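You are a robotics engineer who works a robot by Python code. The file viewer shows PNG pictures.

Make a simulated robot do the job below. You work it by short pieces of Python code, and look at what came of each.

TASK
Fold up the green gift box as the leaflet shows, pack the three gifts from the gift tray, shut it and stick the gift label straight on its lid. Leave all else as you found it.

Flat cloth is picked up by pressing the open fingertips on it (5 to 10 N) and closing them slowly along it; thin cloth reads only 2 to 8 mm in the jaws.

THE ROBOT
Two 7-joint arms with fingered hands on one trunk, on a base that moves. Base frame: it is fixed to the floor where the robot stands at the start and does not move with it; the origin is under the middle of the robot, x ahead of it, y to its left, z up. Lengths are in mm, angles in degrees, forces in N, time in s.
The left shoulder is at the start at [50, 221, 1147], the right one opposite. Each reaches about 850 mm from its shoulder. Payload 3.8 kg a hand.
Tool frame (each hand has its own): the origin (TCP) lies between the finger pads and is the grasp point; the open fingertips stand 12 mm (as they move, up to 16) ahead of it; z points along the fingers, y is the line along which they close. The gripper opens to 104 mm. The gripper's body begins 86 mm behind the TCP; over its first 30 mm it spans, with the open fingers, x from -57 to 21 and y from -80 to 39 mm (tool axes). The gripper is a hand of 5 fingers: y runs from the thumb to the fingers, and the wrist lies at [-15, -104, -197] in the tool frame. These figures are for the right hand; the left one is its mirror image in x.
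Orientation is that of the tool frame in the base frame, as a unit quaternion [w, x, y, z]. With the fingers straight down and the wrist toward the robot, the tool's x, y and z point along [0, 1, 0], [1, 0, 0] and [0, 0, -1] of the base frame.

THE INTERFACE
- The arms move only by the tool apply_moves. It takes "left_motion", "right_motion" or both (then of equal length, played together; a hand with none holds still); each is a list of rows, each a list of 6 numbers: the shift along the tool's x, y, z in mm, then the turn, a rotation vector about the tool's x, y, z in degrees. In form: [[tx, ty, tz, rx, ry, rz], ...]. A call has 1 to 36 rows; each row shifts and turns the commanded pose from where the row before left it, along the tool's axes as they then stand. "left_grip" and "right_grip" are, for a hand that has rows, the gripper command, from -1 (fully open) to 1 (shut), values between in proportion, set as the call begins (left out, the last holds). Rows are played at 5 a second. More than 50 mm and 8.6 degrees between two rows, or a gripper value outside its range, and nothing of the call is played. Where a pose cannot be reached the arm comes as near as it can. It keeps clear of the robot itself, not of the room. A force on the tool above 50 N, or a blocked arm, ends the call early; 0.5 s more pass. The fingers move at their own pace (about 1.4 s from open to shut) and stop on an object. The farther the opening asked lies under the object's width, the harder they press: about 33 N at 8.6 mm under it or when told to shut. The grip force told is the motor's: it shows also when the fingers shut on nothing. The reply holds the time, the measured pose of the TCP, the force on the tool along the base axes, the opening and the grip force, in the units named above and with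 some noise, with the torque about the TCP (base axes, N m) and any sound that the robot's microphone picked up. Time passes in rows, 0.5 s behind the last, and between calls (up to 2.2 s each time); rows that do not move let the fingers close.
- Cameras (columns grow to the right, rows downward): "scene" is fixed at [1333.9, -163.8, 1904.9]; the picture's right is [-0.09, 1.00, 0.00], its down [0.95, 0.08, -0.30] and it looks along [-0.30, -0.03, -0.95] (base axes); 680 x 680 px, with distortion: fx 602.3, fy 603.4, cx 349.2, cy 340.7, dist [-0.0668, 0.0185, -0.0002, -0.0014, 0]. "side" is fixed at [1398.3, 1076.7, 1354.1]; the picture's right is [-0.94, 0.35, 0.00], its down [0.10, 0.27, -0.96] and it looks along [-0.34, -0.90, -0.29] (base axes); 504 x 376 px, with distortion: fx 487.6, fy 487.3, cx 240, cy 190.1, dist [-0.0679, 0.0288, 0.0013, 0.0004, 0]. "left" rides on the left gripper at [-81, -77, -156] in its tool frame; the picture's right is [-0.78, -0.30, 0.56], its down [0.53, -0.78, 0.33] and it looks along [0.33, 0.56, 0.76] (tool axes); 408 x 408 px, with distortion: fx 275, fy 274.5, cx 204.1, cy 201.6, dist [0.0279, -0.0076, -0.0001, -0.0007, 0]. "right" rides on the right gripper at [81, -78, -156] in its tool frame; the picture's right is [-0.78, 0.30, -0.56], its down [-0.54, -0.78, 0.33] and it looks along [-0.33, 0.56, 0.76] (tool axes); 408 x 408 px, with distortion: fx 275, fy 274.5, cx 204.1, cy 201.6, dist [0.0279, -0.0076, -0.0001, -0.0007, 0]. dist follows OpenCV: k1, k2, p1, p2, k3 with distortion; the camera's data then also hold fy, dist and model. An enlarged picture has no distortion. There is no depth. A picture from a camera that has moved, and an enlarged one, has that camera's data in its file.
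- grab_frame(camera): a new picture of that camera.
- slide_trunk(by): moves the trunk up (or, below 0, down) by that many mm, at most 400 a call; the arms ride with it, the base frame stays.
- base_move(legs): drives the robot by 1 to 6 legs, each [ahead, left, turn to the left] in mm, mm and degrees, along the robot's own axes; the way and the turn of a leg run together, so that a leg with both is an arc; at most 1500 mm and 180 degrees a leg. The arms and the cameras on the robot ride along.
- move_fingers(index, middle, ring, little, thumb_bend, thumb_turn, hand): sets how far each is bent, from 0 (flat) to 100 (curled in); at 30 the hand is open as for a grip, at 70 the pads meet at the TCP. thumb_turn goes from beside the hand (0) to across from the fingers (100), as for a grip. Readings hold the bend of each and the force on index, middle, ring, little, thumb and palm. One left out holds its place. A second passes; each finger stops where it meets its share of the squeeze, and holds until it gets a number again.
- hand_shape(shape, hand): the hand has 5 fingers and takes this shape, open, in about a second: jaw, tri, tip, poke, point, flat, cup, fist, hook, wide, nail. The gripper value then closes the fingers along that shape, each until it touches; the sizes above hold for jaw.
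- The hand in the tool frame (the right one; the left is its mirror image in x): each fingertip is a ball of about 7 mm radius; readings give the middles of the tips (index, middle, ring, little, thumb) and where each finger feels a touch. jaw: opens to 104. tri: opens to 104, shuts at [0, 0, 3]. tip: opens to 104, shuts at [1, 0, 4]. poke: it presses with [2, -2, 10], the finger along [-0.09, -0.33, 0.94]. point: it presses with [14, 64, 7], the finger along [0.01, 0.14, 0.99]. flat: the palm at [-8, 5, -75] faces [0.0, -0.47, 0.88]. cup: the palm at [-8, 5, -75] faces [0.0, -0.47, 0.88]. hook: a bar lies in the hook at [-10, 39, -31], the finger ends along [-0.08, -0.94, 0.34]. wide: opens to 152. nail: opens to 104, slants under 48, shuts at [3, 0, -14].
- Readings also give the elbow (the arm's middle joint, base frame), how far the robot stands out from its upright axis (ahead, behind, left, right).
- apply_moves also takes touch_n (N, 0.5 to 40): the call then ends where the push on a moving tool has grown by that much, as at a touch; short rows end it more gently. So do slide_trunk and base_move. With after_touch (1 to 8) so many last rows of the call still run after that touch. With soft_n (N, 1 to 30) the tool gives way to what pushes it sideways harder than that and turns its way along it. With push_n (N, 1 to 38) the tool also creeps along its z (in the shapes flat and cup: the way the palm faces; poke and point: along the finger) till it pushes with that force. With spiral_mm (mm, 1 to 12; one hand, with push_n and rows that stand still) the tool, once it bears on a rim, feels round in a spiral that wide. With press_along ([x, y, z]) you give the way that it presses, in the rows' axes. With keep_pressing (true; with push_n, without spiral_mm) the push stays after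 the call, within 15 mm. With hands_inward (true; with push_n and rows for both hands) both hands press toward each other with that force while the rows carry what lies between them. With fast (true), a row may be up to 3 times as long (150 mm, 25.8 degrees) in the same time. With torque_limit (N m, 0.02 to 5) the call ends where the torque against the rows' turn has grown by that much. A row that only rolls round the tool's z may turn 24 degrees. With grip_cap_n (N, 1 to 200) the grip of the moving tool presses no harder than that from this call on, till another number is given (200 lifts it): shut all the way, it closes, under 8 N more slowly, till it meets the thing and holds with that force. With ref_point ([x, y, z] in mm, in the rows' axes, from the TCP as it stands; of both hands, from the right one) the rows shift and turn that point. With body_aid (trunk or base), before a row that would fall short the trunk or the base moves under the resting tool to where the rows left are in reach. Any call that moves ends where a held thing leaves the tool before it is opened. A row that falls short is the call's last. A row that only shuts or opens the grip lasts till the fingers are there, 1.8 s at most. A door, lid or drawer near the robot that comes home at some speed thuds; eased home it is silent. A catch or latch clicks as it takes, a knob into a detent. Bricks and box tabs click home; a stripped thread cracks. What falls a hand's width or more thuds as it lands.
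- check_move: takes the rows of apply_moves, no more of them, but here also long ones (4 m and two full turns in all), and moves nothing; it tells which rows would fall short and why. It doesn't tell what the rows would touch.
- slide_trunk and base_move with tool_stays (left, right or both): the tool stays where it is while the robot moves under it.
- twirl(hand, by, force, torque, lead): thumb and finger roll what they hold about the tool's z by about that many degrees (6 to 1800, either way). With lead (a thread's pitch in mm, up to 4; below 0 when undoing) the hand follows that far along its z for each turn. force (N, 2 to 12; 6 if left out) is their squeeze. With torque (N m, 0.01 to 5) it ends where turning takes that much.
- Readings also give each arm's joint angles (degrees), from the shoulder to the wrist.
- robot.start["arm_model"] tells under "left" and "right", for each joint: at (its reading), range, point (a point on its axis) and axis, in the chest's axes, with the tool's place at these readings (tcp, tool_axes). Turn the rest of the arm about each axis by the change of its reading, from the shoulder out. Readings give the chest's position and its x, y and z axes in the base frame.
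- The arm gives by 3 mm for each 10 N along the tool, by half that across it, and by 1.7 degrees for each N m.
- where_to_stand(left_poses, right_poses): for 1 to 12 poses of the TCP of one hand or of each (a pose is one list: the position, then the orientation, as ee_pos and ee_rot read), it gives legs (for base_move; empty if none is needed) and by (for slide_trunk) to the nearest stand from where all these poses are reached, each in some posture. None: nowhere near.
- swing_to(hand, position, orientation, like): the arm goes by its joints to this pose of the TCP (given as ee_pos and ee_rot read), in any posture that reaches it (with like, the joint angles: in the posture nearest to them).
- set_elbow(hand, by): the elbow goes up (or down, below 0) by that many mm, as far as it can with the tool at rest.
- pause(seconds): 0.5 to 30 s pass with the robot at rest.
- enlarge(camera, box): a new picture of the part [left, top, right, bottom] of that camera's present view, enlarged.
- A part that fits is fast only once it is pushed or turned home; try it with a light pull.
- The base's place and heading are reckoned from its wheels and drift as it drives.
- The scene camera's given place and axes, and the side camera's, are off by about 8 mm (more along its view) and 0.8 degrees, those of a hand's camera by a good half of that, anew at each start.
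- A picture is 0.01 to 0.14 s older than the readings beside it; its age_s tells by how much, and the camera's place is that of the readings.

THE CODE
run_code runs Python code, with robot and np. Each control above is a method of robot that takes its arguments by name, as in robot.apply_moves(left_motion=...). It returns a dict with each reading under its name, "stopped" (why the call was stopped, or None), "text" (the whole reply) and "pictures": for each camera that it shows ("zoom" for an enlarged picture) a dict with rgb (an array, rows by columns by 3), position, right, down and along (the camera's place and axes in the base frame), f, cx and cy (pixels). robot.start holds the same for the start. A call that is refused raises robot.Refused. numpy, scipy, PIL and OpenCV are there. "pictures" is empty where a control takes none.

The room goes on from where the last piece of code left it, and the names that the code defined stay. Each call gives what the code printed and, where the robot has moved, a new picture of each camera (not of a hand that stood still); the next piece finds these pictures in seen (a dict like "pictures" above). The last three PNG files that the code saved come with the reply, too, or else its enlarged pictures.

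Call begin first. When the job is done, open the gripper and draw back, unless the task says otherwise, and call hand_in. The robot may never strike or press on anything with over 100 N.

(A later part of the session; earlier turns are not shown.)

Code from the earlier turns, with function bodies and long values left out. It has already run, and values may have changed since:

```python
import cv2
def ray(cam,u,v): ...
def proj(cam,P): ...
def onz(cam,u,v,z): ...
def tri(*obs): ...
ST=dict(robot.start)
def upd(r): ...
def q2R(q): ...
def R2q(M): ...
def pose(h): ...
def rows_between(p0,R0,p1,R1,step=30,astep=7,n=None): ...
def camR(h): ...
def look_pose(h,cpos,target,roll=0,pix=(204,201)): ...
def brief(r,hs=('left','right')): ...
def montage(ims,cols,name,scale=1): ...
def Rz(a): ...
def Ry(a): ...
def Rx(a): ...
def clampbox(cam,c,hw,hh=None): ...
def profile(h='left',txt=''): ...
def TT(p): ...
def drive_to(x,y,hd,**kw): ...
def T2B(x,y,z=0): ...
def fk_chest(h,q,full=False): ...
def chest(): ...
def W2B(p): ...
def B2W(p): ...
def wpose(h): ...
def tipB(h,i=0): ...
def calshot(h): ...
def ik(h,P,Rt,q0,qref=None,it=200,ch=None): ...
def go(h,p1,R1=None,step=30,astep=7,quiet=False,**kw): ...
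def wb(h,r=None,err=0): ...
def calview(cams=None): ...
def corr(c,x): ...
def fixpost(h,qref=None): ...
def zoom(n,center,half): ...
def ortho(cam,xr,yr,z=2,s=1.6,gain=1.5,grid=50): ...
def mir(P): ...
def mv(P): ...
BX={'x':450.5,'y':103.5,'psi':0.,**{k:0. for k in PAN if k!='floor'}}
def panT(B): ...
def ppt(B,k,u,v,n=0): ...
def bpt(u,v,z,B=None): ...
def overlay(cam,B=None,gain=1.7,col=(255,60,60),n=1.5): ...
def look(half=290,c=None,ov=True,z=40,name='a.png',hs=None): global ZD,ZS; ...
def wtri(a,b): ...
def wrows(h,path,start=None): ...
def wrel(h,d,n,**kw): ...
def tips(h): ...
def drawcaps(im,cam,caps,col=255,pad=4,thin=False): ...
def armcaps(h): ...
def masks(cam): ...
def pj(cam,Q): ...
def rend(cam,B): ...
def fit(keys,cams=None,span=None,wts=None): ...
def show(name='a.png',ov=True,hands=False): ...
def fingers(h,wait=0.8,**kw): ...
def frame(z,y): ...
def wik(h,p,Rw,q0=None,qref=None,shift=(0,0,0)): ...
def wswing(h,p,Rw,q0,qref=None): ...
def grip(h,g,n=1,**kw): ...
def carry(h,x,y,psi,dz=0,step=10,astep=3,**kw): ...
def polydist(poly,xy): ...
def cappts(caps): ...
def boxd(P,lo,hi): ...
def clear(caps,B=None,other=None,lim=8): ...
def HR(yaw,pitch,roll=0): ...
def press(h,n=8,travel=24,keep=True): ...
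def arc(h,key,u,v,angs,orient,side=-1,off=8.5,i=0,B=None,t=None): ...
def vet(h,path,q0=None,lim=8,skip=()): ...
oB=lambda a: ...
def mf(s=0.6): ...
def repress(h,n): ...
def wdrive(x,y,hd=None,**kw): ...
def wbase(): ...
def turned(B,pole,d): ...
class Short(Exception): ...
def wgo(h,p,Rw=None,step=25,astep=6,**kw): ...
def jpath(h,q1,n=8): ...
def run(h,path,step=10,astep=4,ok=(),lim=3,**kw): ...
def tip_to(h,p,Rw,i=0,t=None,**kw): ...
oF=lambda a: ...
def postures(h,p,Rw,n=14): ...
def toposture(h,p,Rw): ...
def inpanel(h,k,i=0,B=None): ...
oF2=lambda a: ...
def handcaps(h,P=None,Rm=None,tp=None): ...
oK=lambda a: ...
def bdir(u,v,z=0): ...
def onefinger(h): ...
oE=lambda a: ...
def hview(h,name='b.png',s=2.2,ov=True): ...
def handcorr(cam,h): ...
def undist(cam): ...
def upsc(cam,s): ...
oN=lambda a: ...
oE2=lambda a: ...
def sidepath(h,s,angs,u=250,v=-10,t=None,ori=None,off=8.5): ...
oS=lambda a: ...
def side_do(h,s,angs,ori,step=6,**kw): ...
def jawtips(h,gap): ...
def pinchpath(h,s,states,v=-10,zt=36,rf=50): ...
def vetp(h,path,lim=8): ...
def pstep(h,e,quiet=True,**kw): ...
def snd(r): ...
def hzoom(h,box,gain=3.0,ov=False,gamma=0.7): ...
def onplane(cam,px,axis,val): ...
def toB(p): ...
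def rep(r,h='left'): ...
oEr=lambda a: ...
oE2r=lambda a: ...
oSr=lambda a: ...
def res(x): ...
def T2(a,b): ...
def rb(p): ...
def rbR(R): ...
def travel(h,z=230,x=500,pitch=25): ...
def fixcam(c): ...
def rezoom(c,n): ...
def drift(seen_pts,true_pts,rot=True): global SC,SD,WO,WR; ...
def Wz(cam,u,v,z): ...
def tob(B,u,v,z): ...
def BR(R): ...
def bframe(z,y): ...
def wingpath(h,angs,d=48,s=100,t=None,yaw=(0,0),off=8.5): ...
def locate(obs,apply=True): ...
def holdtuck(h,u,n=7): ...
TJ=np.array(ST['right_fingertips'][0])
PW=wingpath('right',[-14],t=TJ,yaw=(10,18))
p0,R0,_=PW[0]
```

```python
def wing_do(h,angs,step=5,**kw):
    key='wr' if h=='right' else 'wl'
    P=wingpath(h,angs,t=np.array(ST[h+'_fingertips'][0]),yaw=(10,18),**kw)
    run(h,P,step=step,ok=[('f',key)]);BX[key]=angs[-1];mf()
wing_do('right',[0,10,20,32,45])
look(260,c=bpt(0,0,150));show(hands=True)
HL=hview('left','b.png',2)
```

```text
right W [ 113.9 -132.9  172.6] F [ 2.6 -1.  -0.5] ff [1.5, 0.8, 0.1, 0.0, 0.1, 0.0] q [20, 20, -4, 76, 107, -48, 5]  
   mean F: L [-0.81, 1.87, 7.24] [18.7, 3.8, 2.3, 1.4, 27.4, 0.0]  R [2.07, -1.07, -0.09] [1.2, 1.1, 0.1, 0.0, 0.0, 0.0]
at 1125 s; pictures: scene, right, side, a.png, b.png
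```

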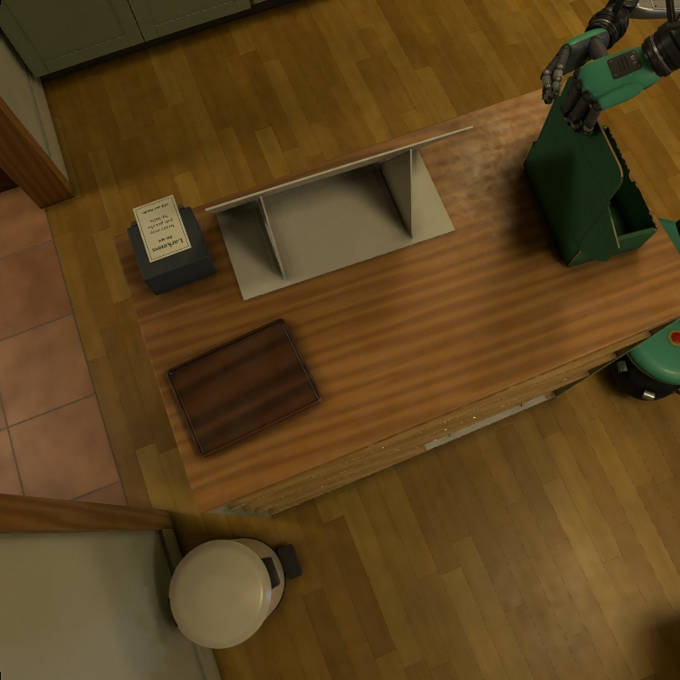

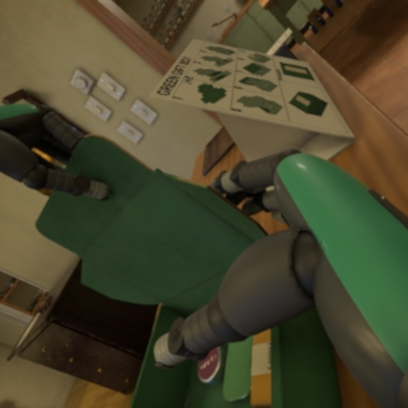

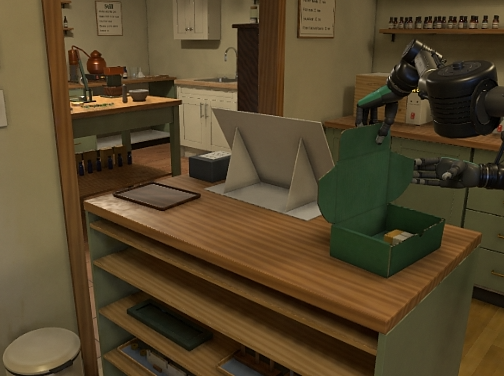

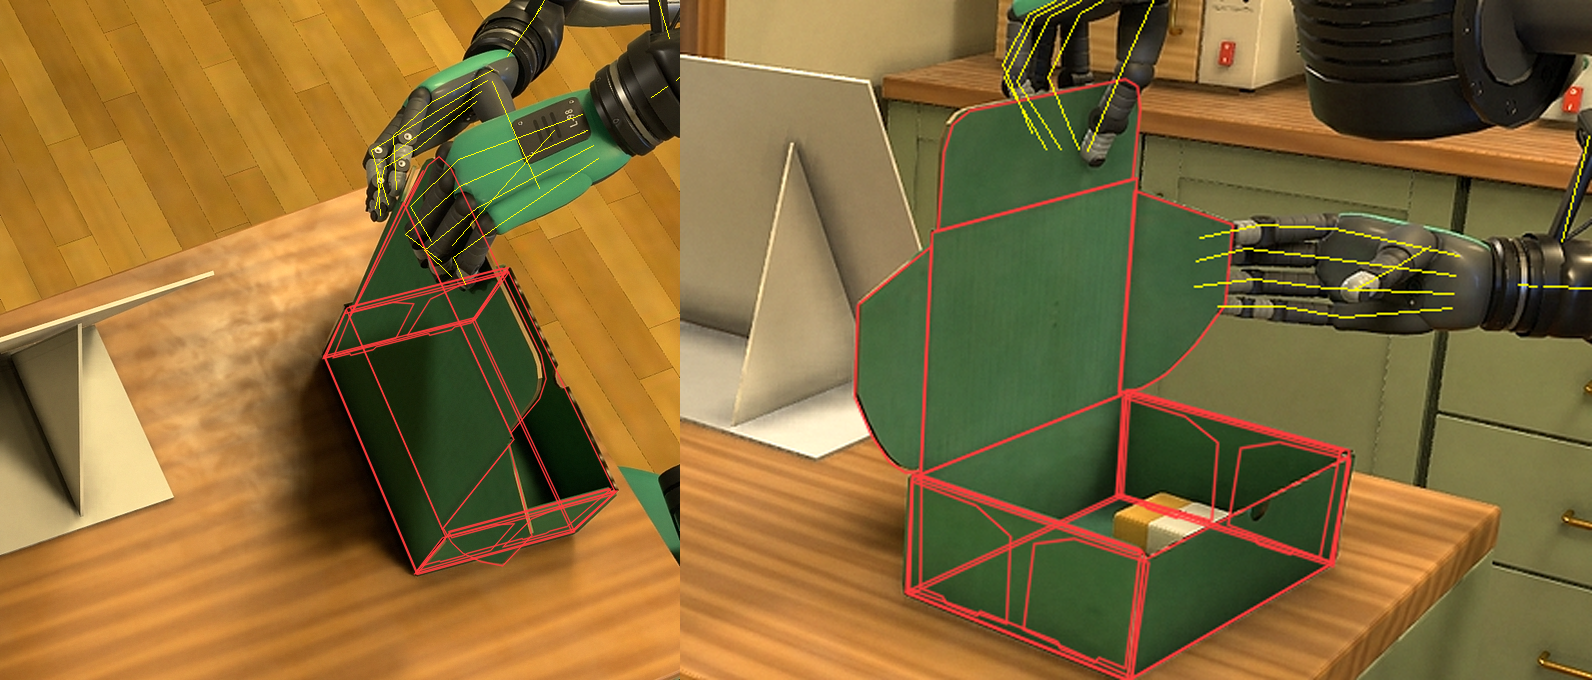

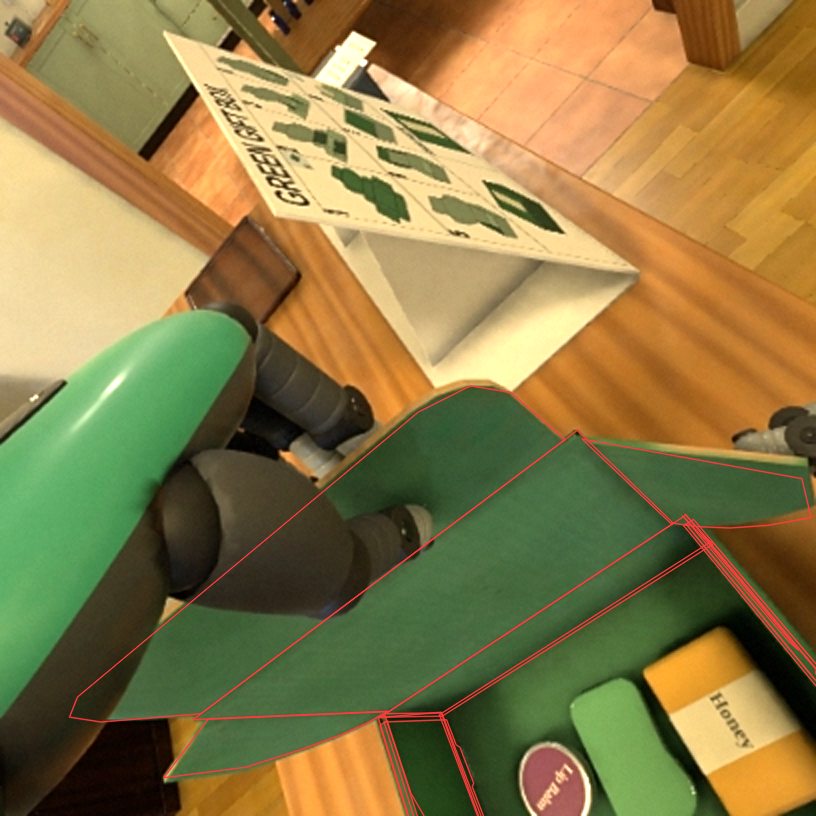

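```python
wing_do('right',[58,72,86,100,113])
HL=hview('left','c.png',2)
P=wingpath('right',[100,85,70,58],t=TJ,yaw=(10,18));run('right',P,step=7,ok='*');BX['wr']=72
p,Rm=wpose('right');wgo('right',p+bdir(60,-20,0),ok='*',step=12)
look(260,c=bpt(0,0,150));fit(['wr'],span=(4,2,1));show(hands=True)
HL=hview('left','b.png',2)
```

```text
right W [ 99.2 -74.3 169.5] F [-1.1 -3.3 -0.6] ff [0.0, 2.1, 0.0, 0.1, 0.0, 0.0] q [10, 18, -8, 90, 99, -36, 12]  
   mean F: L [0.87, 0.67, 5.98] [16.8, 4.0, 2.5, 2.3, 25.7, 0.1]  R [-0.18, -1.95, 0.11] [0.1, 2.0, 0.0, 0.1, 0.0, 0.0]
right W [ 106.1 -122.   169.3] F [ 0.5 -0.2  0.4] ff [0.0, 0.0, 0.0, 0.0, 0.0, 0.1] q [16, 20, -4, 80, 105, -46, 7]  
right W [  79.4 -178.8  167.8] F [-0.  -0.4  0. ] ff [0.0, 0.0, 0.0, 0.0, 0.0, 0.0] q [15, 24, 2, 78, 110, -53, 5]  
{'wr': 68.0}
at 1133 s; pictures: scene, right, side, c.png, a.png, b.png
```

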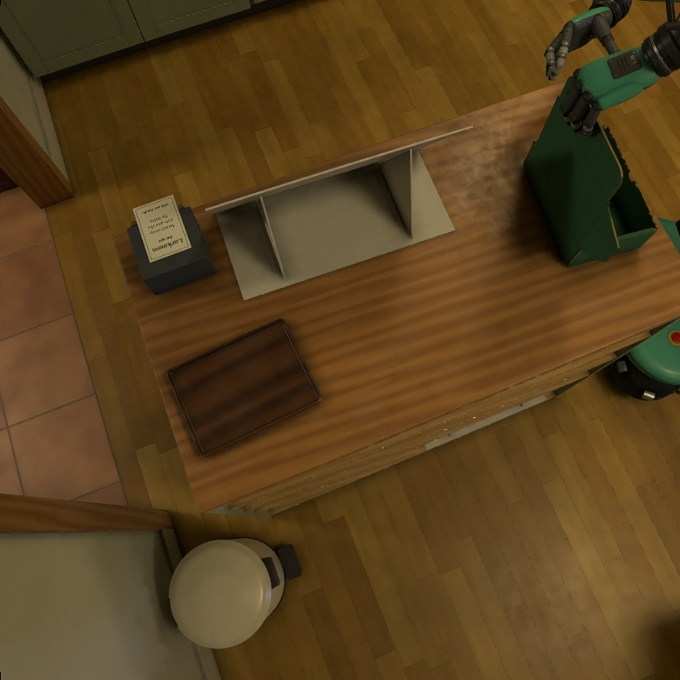

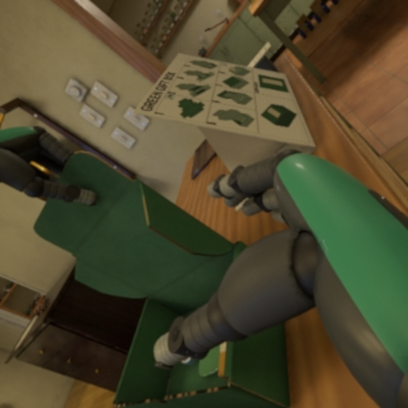

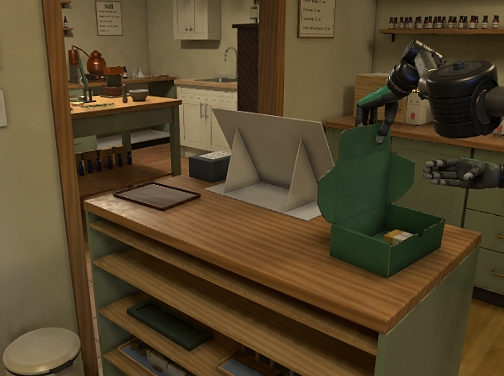

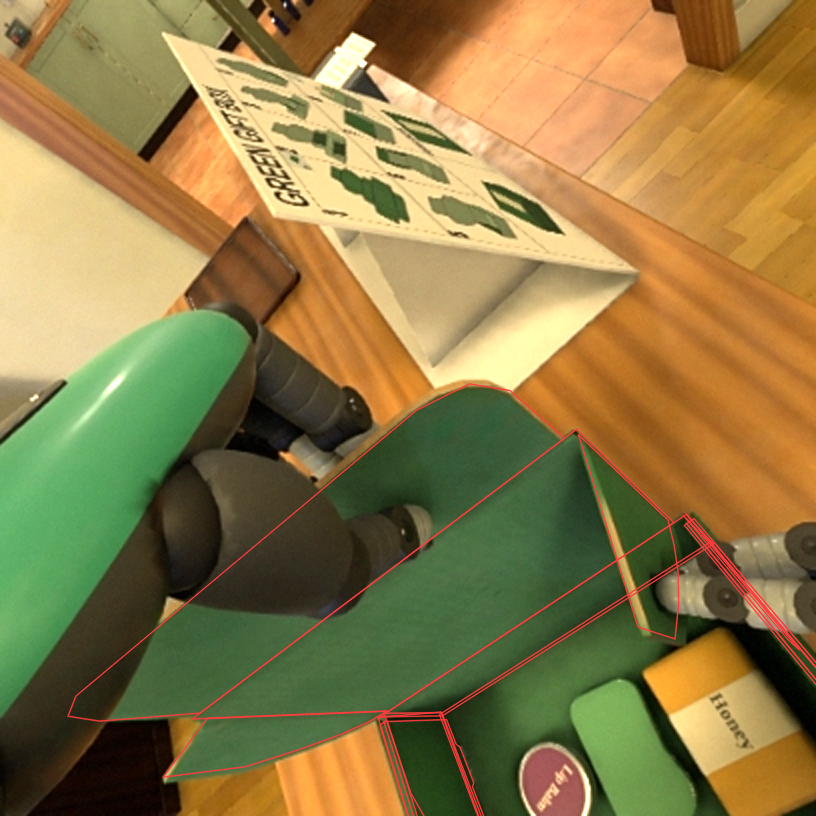

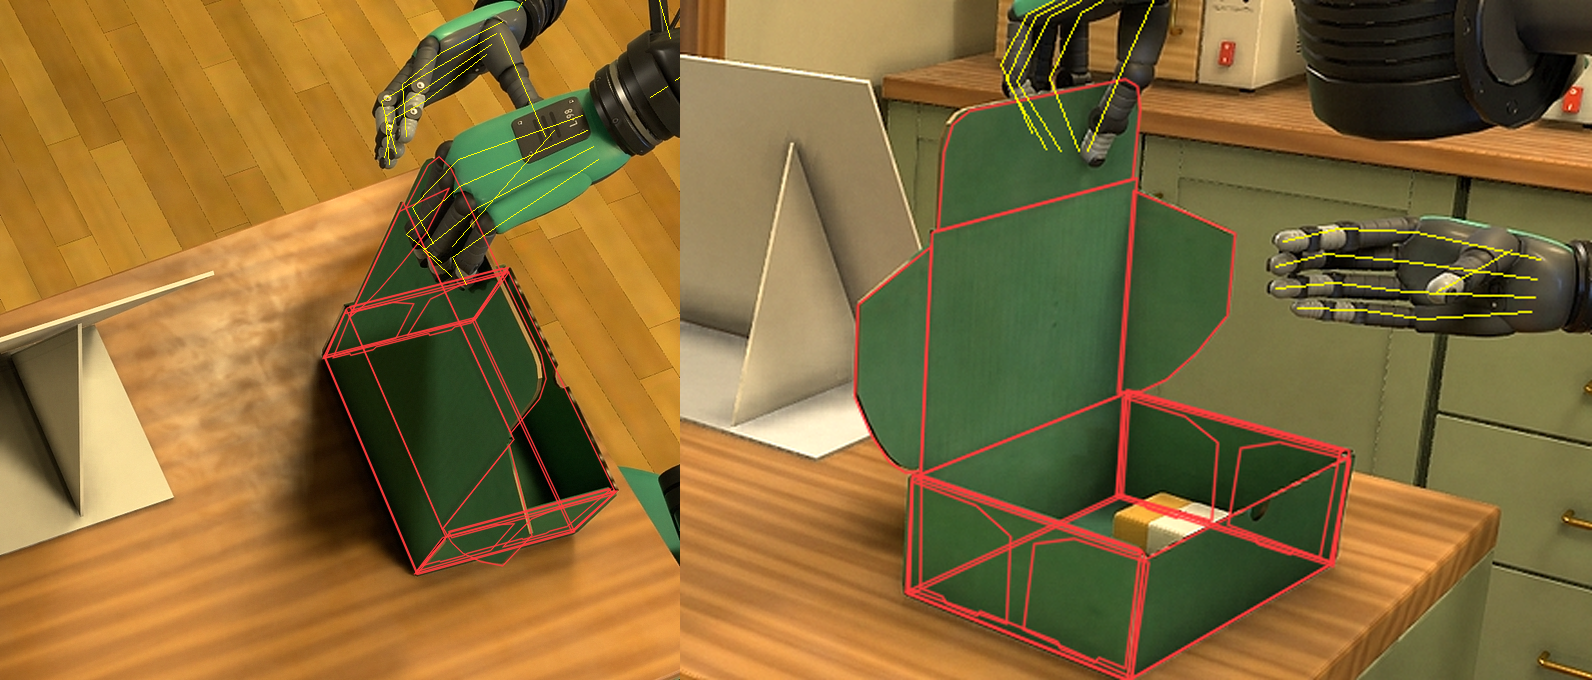

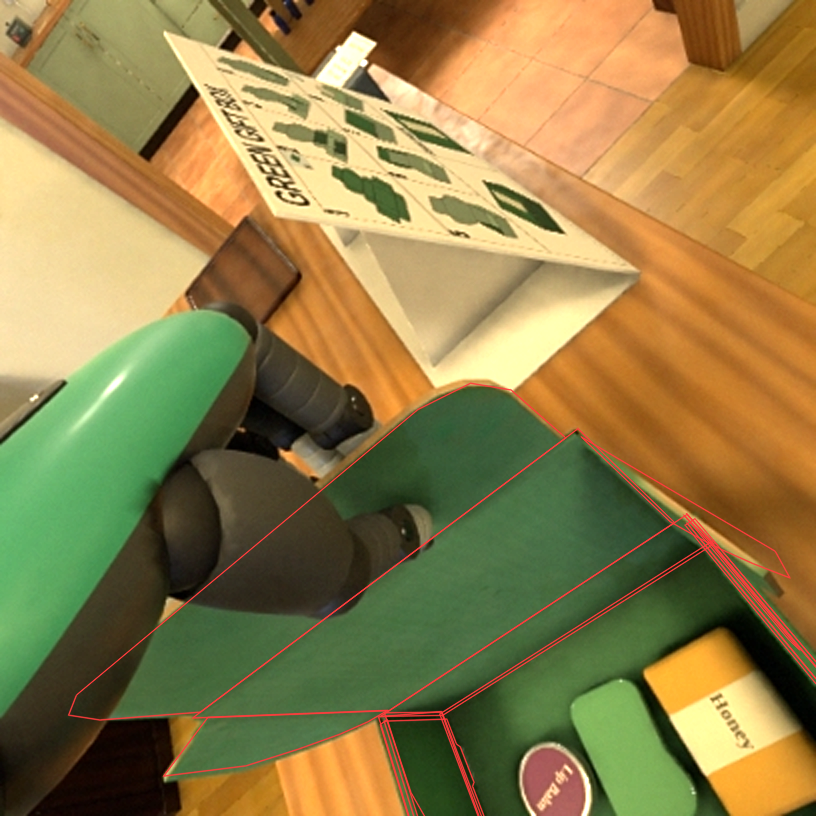

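```python
BX['wr']=75
def lidmove(h,phis,**kw):
    p,Rm=wpose(h);T0=panT(BX)['lid'];P=[]
    for a in phis:
        Bb=dict(BX,lid=a);M=panT(Bb)['lid']@np.linalg.inv(T0)
        P.append((M[:3,:3]@p+M[:3,3],M[:3,:3]@Rm,Bb))
    r=run(h,P,step=6,astep=2,ok='*',**kw);BX['lid']=phis[-1];return r
wgo('right',wpose('right')[0]+bdir(40,-40,0),ok='*')
r=lidmove('left',[7,14],push_n=5);mf()
HL=hview('left','c.png',2)
r=lidmove('left',[20,26],push_n=5);mf()
look(260,c=bpt(0,0,150));show(hands=True)
HL=hview('left','b.png',2)
```

```text
right W [  35.5 -215.1  170.4] F [ 1.  -0.8  0.8] ff [0.0, 0.0, 0.0, 0.0, 0.0, 0.0] q [9, 28, 7, 82, 114, -56, 4]  
left W [170.8 -46.5 243.9] F [ 0.6 -1.   6.1] ff [16.8, 4.3, 2.4, 2.0, 24.2, 0.1] q [81, 9, -78, 77, 29, -78, 68]  
   mean F: L [-0.26, 0.28, 5.66] [16.8, 4.2, 2.4, 1.8, 24.3, 0.0]  R [0.23, 0.15, -0.03] [0.0, 0.1, 0.1, 0.1, 0.0, 0.0]
left W [135.2 -41.9 235. ] F [ 1.3 -1.4  5.4] ff [17.7, 4.8, 2.5, 1.2, 22.9, 0.0] q [78, 14, -84, 92, 13, -82, 79]  
   mean F: L [0.55, -0.11, 6.61] [17.7, 4.9, 2.4, 1.2, 23.1, 0.0]  R [-0.2, -0.09, -0.11] [0.0, 0.0, 0.1, 0.1, 0.0, 0.0]
at 1140 s; pictures: scene, right, left, side, c.png, a.png, b.png
```

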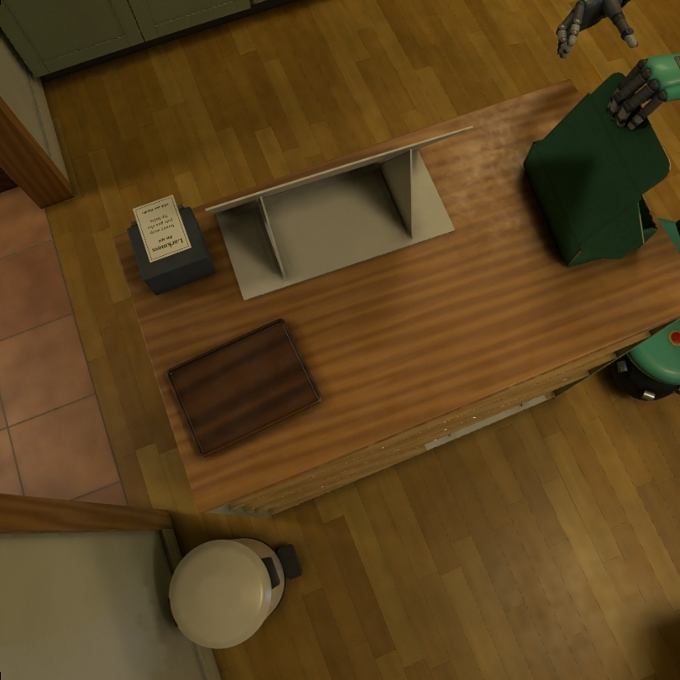

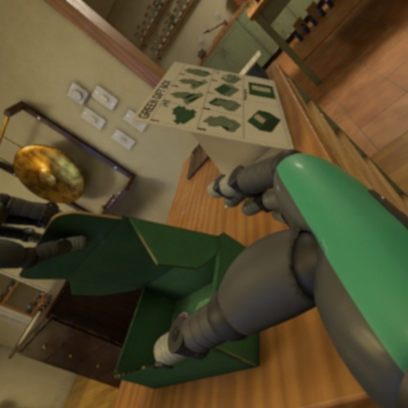

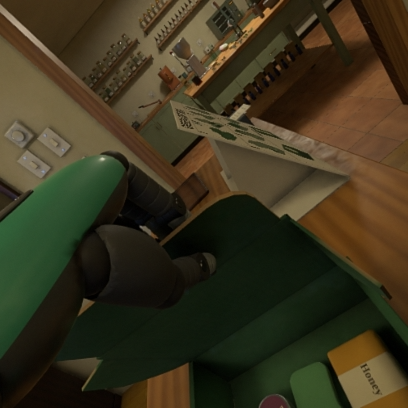

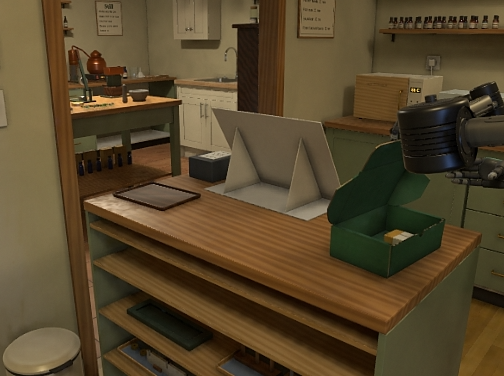

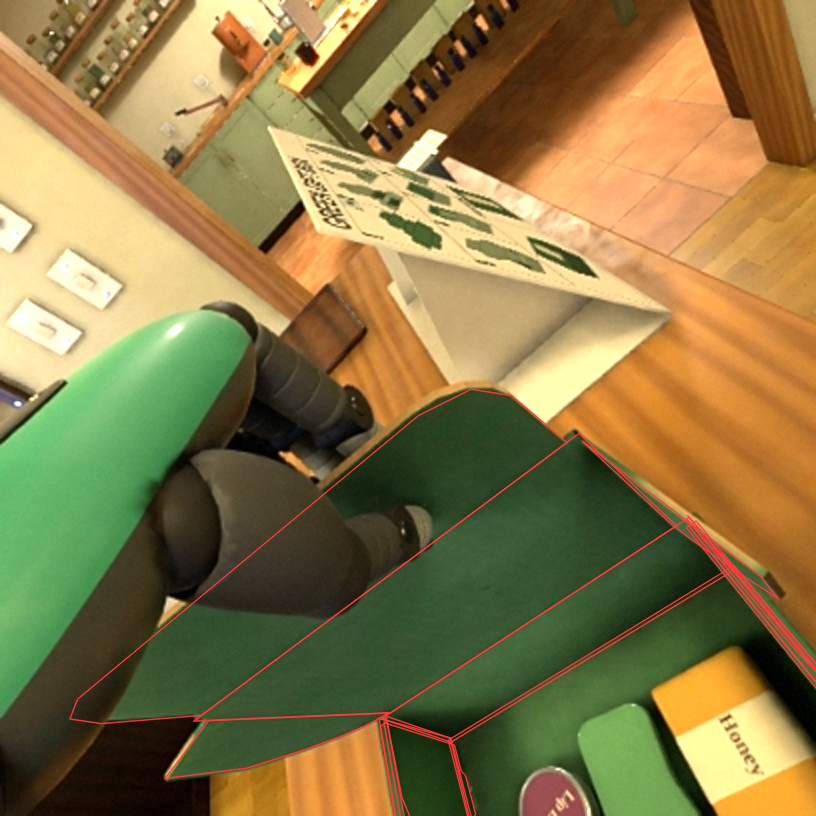

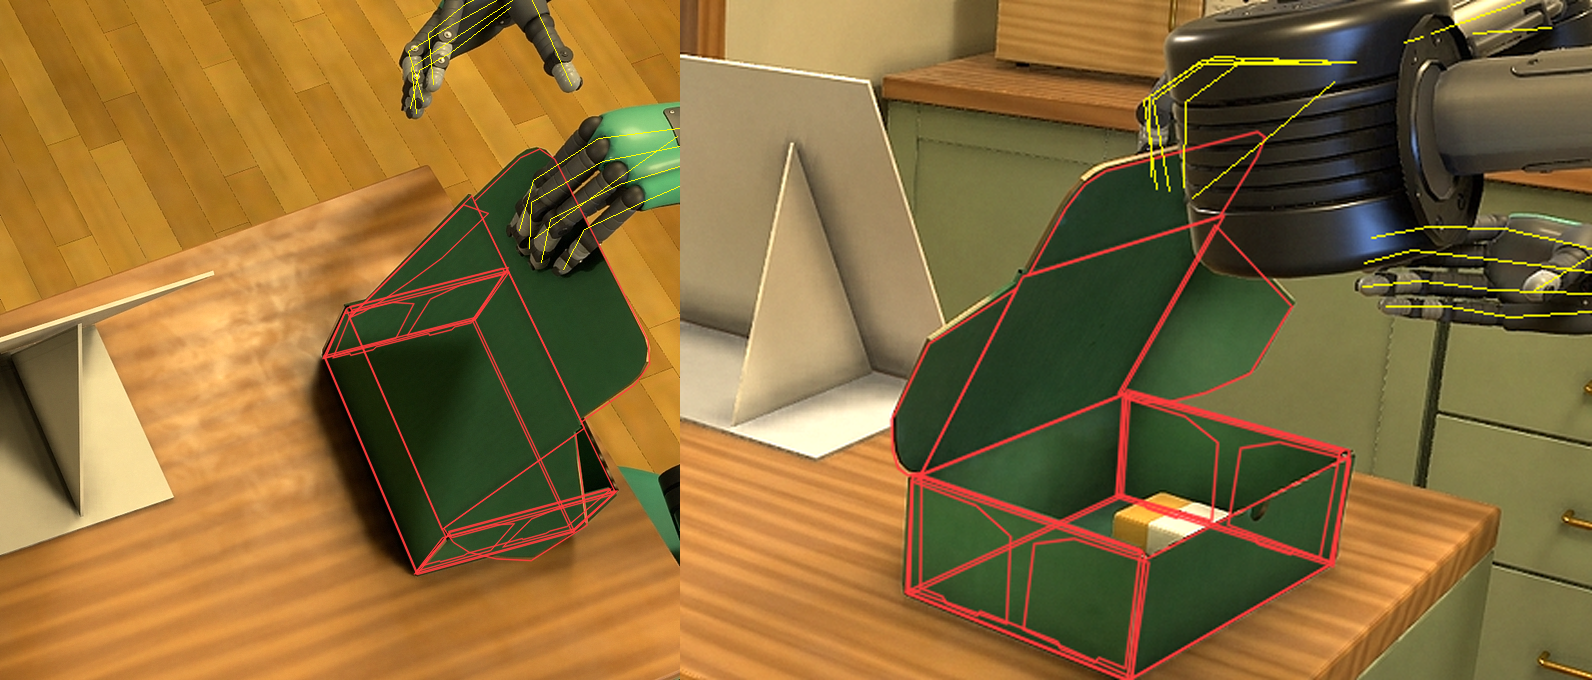

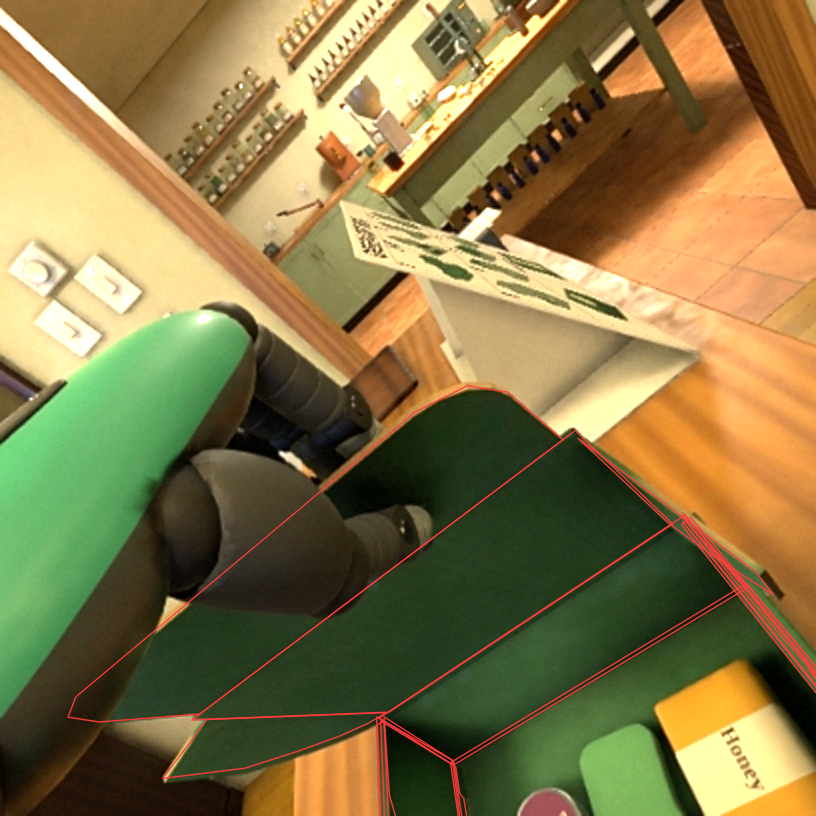

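```python
def hz(h,P,half=34,gain=3,ov=False):
    cam=handcorr(robot.grab_frame(camera=h)['pictures'][h],h);u=proj(cam,W2B(P))[0]
    x0=int(np.clip(u[0]-half,0,408-2*half));y0=int(np.clip(u[1]-half,0,408-2*half))
    return hzoom(h,[x0,y0,x0+2*half,y0+2*half],gain=gain,ov=ov)
a,ca=hz('right',bpt(110,45,85),36);b,cb=hz('left',bpt(110,45,85),40,gain=4)
c=zoom('side',bpt(110,45,85),50);c=cv2.resize(np.clip(c['rgb']*2.2,0,255).astype(np.uint8),(547,408))[:,70:478]
montage([a,b,c],3,'a.png',1.4)
```

```text
at 1140 s; pictures: a.png
```

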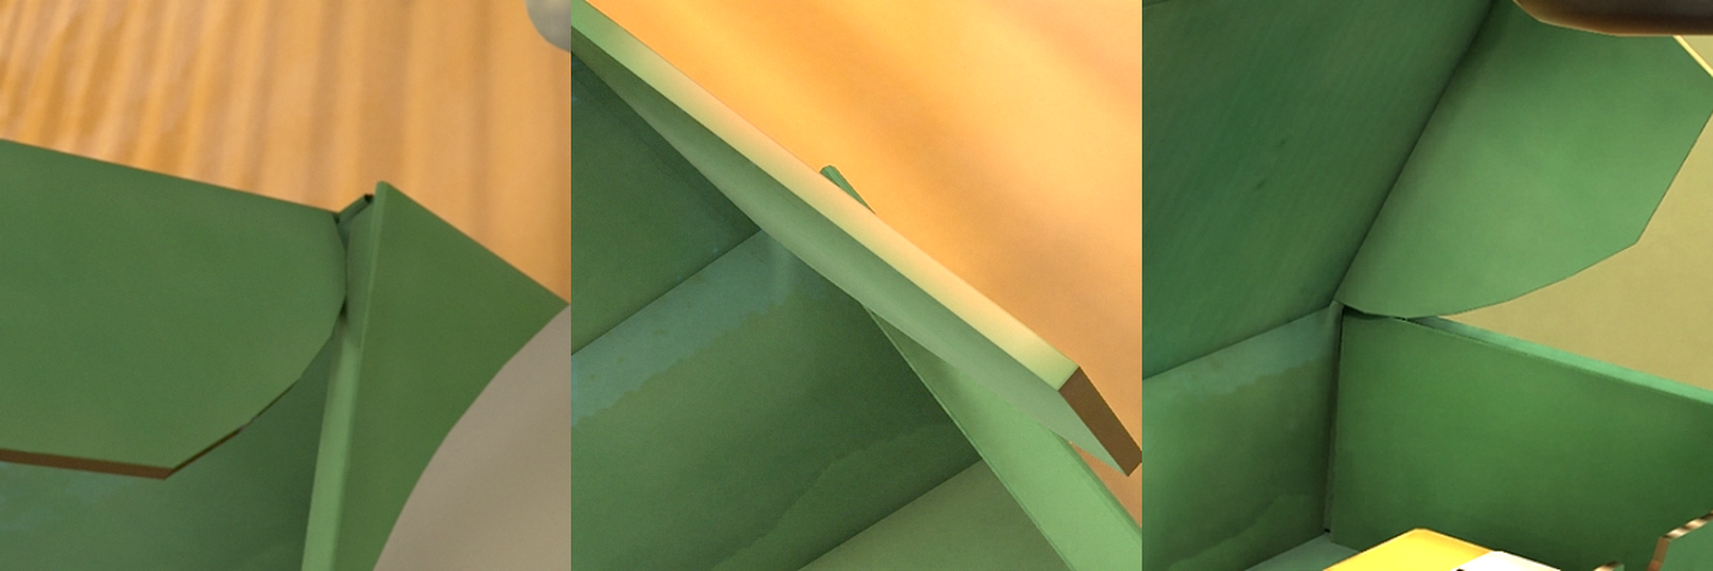

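```python
r=lidmove('left',[18,10,1],push_n=6);repress('left',7);mf()
TJ=np.array(ST['right_fingertips'][0])
P=wingpath('right',[60],t=TJ,yaw=(10,18));run('right',[(P[0][0]+bdir(25,0,0),P[0][1]),P[0][:2]],step=14,ok=[('f','wr')])
wing_do('right',[75,90,105,118,130])
HL=hview('left','c.png',2)
P=wingpath('right',[115,100,85,72],t=TJ,yaw=(10,18));run('right',P,step=7,ok='*');BX['wr']=91
p,Rm=wpose('right');wgo('right',p+bdir(60,-20,0),ok='*',step=12)
HL=hview('left','b.png',2)
```

```text
left W [208.9 -51.1 249.6] F [-0.6 -1.   5.8] ff [16.3, 3.9, 2.1, 1.5, 24.5, 0.0] q [84, -1, -70, 50, 42, -75, 50]  
left W [209.4 -50.9 249.4] F [-0.1 -0.8  6.8] ff [17.5, 4.1, 1.9, 1.4, 24.9, 0.1] q [84, -1, -70, 50, 42, -74, 50]  
   mean F: L [-0.52, -0.36, 6.76] [19.1, 3.9, 1.6, 1.1, 26.0, 0.1]  R [0.16, -0.11, -0.01] [0.0, 0.1, 0.0, 0.0, 0.0, 0.0]
right W [ 105.2 -123.4  168.4] F [ 0.2 -0.  -0.4] ff [0.0, 0.0, 0.0, 0.1, 0.0, 0.0] q [16, 19, -3, 80, 105, -46, 6]  
right W [107.6 -60.7 170.8] F [-1.6 -2.8 -0.1] ff [0.0, 2.7, 0.0, 0.0, 0.0, 0.1] q [11, 17, -10, 90, 97, -33, 13]  
   mean F: L [0.08, -0.57, 6.61] [18.3, 5.4, 1.6, 0.3, 25.5, 0.0]  R [-0.94, -2.16, -0.28] [0.0, 2.1, 0.0, 0.0, 0.0, 0.0]
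right W [ 102.9 -113.4  167.9] F [-0.3 -0.4  0.3] ff [0.0, 0.0, 0.0, 0.0, 0.0, 0.1] q [14, 20, -4, 84, 104, -43, 8]  
right W [  75.1 -170.4  170.4] F [ 0.6 -0.1 -0.5] ff [0.0, 0.2, 0.0, 0.0, 0.1, 0.0] q [13, 23, 2, 82, 109, -50, 6]
at 1155 s; pictures: scene, right, left, side, c.png, b.png
```

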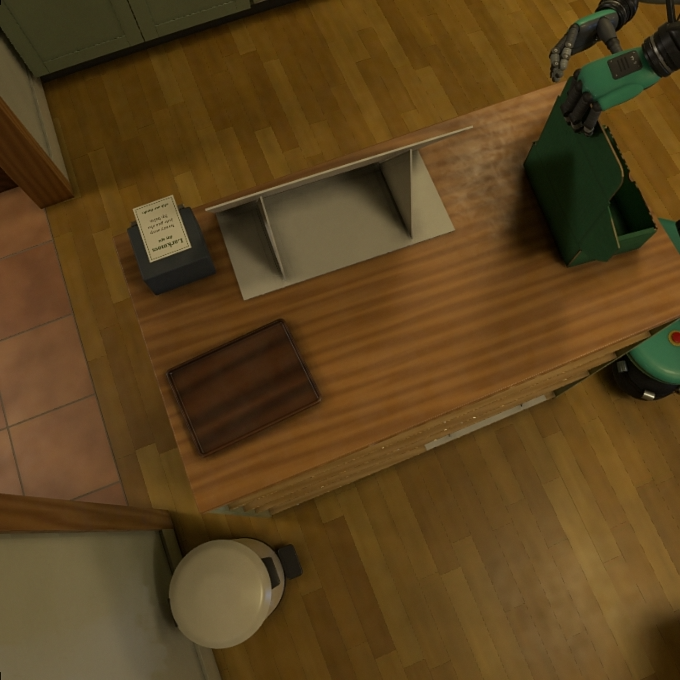

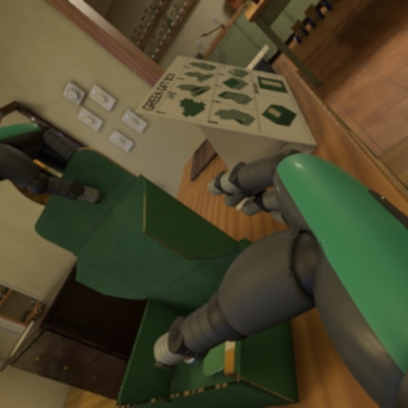

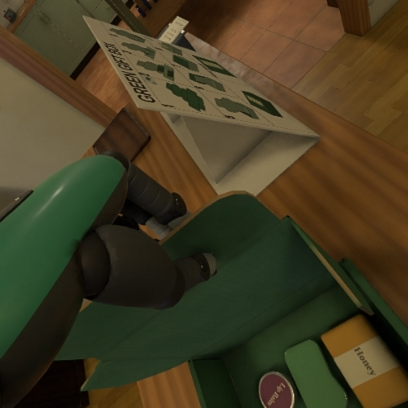

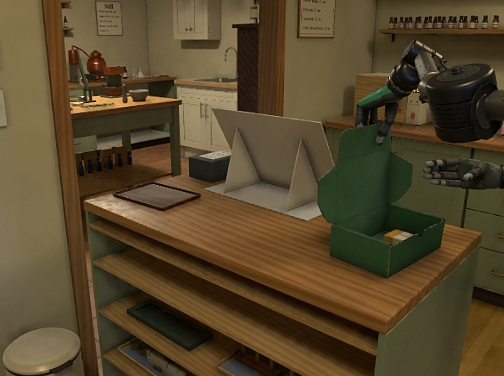

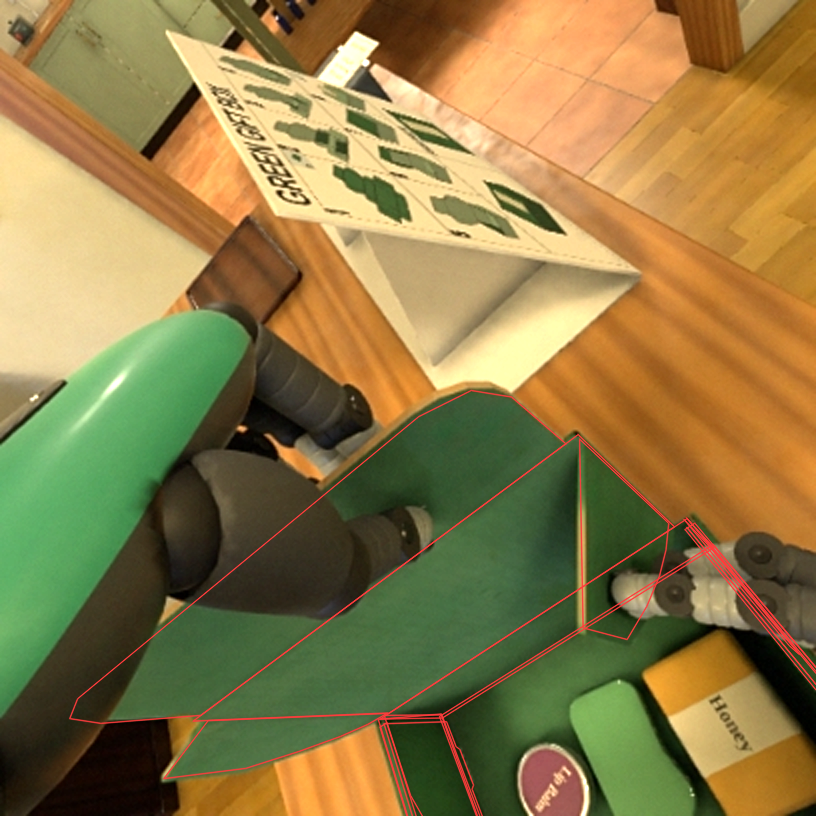

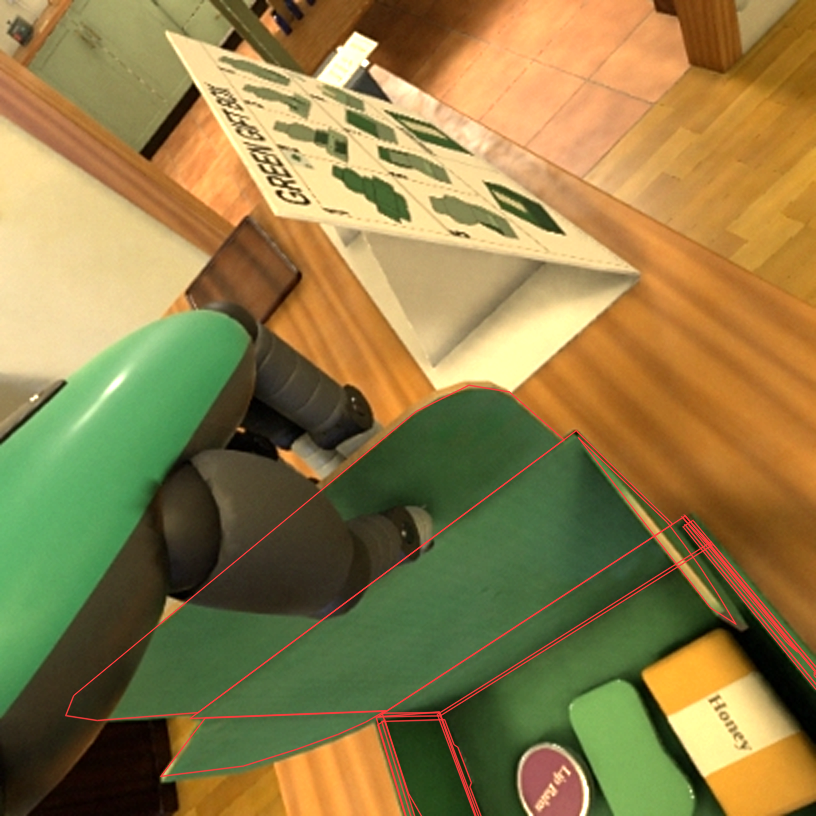

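```python
wgo('right',wpose('right')[0]+bdir(40,-40,0),ok='*')
r=lidmove('left',[8,16,24,29,34],push_n=5);mf()
a,ca=hz('right',bpt(110,45,85),36);b,cb=hz('left',bpt(110,45,85),40,gain=4)
c=zoom('side',bpt(110,45,85),50);c=cv2.resize(np.clip(c['rgb']*2.2,0,255).astype(np.uint8),(547,408))[:,70:478]
montage([a,b,c],3,'a.png',1.4)
r=lidmove('left',[26,18,10,1],push_n=5);mf()
```

```text
right W [  31.3 -207.1  169.4] F [1.  0.3 0.1] ff [0.0, 0.0, 0.0, 0.0, 0.0, 0.0] q [6, 28, 7, 85, 114, -54, 5]  
left W [114.2 -38.8 222.8] F [-1.7  0.8  4.7] ff [18.1, 3.5, 1.7, 1.7, 23.1, 0.1] q [73, 15, -86, 98, 0, -86, 83]  
   mean F: L [-1.9, -0.84, 5.35] [17.5, 3.9, 1.3, 1.6, 22.7, 0.1]  R [-0.02, 0.24, 0.18] [0.0, 0.0, 0.0, 0.0, 0.0, 0.0]
left W [207.3 -50.8 248. ] F [-1.1 -1.   5.5] ff [17.1, 3.5, 0.8, 1.5, 23.5, 0.0] q [83, -1, -67, 51, 39, -76, 49]  
   mean F: L [-0.92, -0.92, 4.49] [17.1, 3.4, 1.3, 1.4, 24.0, 0.0]  R [-0.13, 0.07, 0.26] [0.0, 0.0, 0.0, 0.0, 0.0, 0.0]
at 1167 s; pictures: scene, right, side, a.png
```

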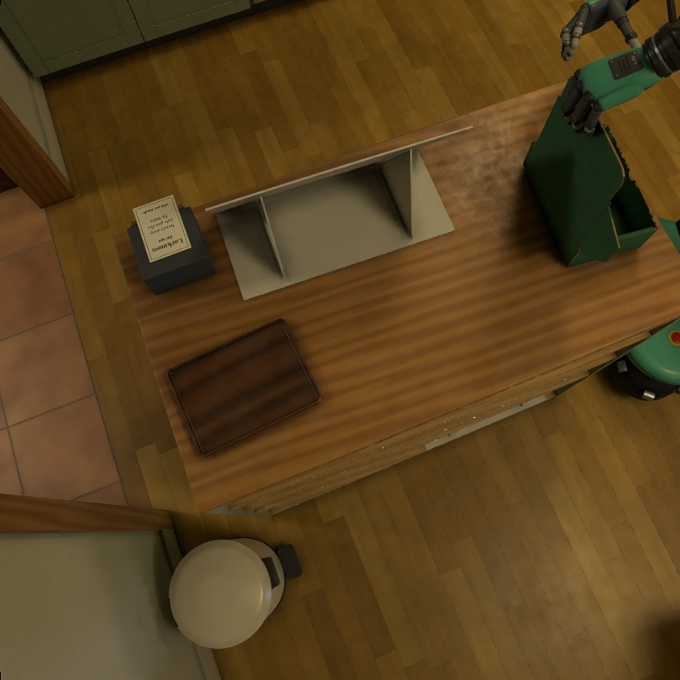

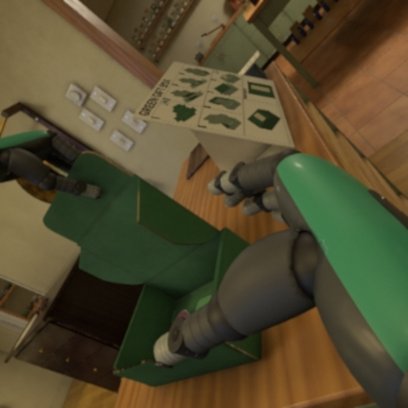

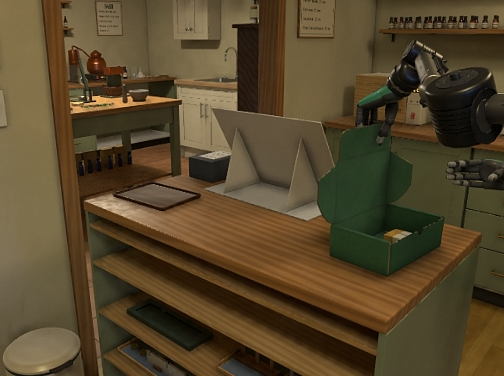

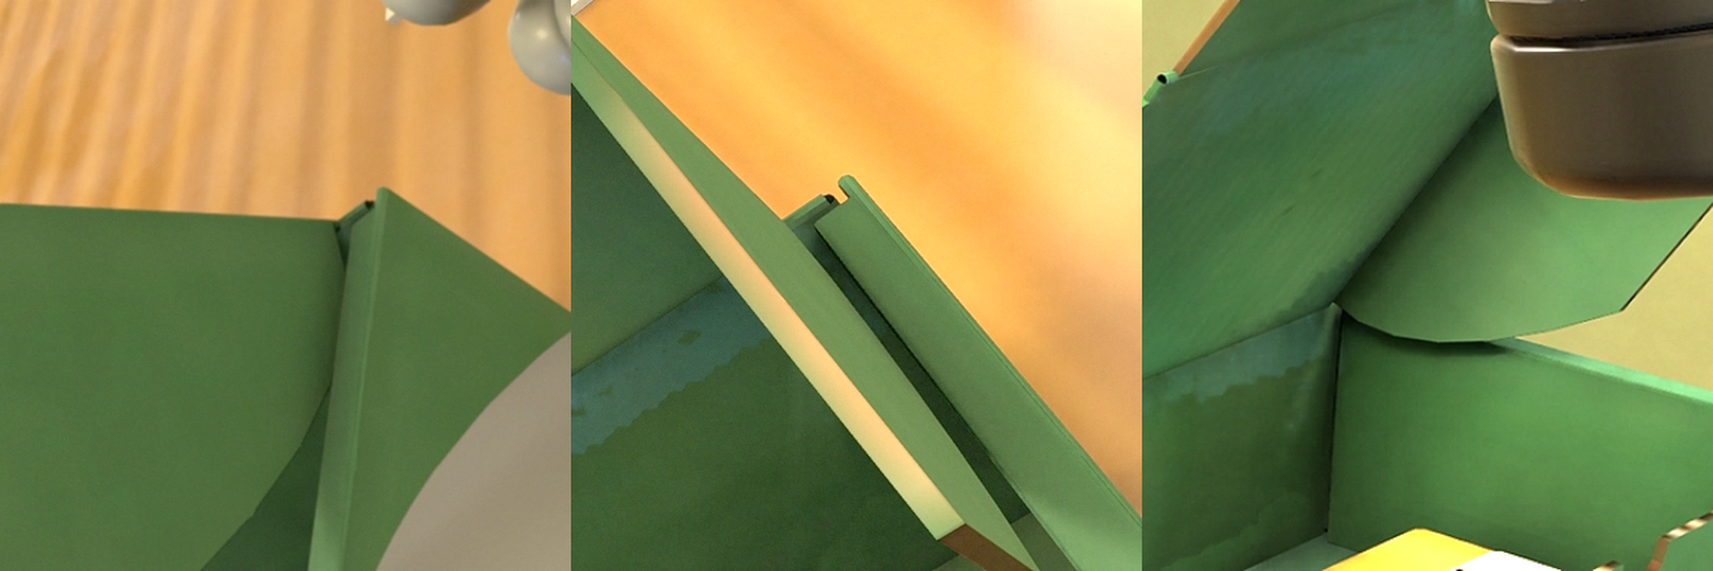

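```python
wrel('left',[0,0,1.5],1)
grip('left',1-44/52,2)
p,Rm=wpose('left');run('left',[(p+[0,0,62],Rm),(p+bdir(-30,-50,70),Rm),(bpt(-220,-60,300),BR(HR(-25,25)))],step=16,ok=[('th','tuck'),('f','tuck')])
look(260,c=bpt(0,0,150));fit(['x','y','psi','lid','tuck'],span=(2,1,0.5))
p,Rm=wpose('right');wgo('right',bpt(230,-60,260),BR(HR(20,25)),step=20)
def holdtuck(h,u,n=7,s=30):
    grip(h,1-44/52,grip_cap_n=26);sg=1 if h=='right' else -1
    pa=ppt(BX,'tuck',u,293+s);RA=BR(HR(6*sg,33))
    run(h,[(bpt(150*sg,-40,325),BR(HR(15*sg,30))),(pa+[0,0,98-s]+bdir(0,-20),RA),(pa+[0,0,90-s],RA),(pa,RA)],step=16,astep=5)
    grip(h,0.75,grip_cap_n=26);grip(h,1,2)
    if n: r=repress(h,n);mf()
holdtuck('right',-36)
look(260,c=bpt(0,0,150));fit(['x','y','psi','lid','tuck'],span=(2,1,0.5));show(hands=True)
HR_=hview('right','b.png',2)
```

```text
left W [207.3 -50.3 248.2] F [-0.5 -1.2  2.4] ff [17.6, 3.4, 1.0, 0.8, 23.3, 0.0] q [83, -1, -66, 51, 39, -76, 49]  
left W [209.9 -49.4 247. ] F [-0.9  0.4  0. ] ff [0.0, 0.1, 0.1, 0.1, 0.3, 0.0] q [83, -1, -67, 51, 39, -76, 49]  
   open 42.1 force 0.1
left W [ 97.7 228.4 300.6] F [0.8 0.2 0.2] ff [0.0, 0.1, 0.0, 0.1, 0.0, 0.1] q [69, 68, -54, 123, 64, -69, 37]  
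{'x': 135.7, 'y': 0.9, 'psi': -95.6, 'lid': 7.0, 'tuck': 6.0}
right W [  53.8 -223.4  259.4] F [-0.  -0.9  0. ] ff [0.0, 0.0, 0.0, 0.0, 0.0, 0.0] q [43, 52, -23, 103, 66, -72, 0]  
right W [  54.8 -222.7  260.8] F [-0.5 -0.7 -1. ] ff [0.0, 0.0, 0.1, 0.0, 0.0, 0.0] q [43, 52, -22, 103, 66, -72, 0]  
   open 44.0 force 0.1
right W [197.5  32.3 247.1] F [-0.6 -0.4 -0.1] ff [0.1, 0.1, 0.0, 0.1, 0.0, 0.1] q [71, 6, -52, 69, 35, -80, 32]  
right W [197.5  32.2 247.5] F [ 0.4  0.3 -0.6] ff [0.0, 0.0, 0.0, 0.0, 0.1, 0.0] q [71, 6, -52, 69, 35, -80, 32]  
   open 11.3 force 0.1
right W [196.9  29.4 247.6] F [-0.1 -0.2 -0.3] ff [13.6, 6.6, 2.5, 0.1, 23.1, 0.0] q [71, 6, -52, 69, 35, -80, 32]  
   open 0.3 force 26.5
right W [196.8  29.5 245.6] F [-0.7 -1.   7.5] ff [17.2, 6.5, 2.7, 0.0, 26.2, 0.0] q [71, 6, -52, 69, 34, -79, 32]  
   mean F: L [0.12, 0.14, -0.14] [0.0, 0.0, 0.0, 0.0, 0.0, 0.0]  R [-1.07, -1.7, 7.48] [17.4, 6.5, 2.6, 0.1, 26.6, 0.0]
{'x': 134.7, 'y': 4.9, 'psi': -101.2, 'lid': 9.0, 'tuck': -2.5}
at 1190 s; pictures: scene, right, left, side, a.png, b.png
```

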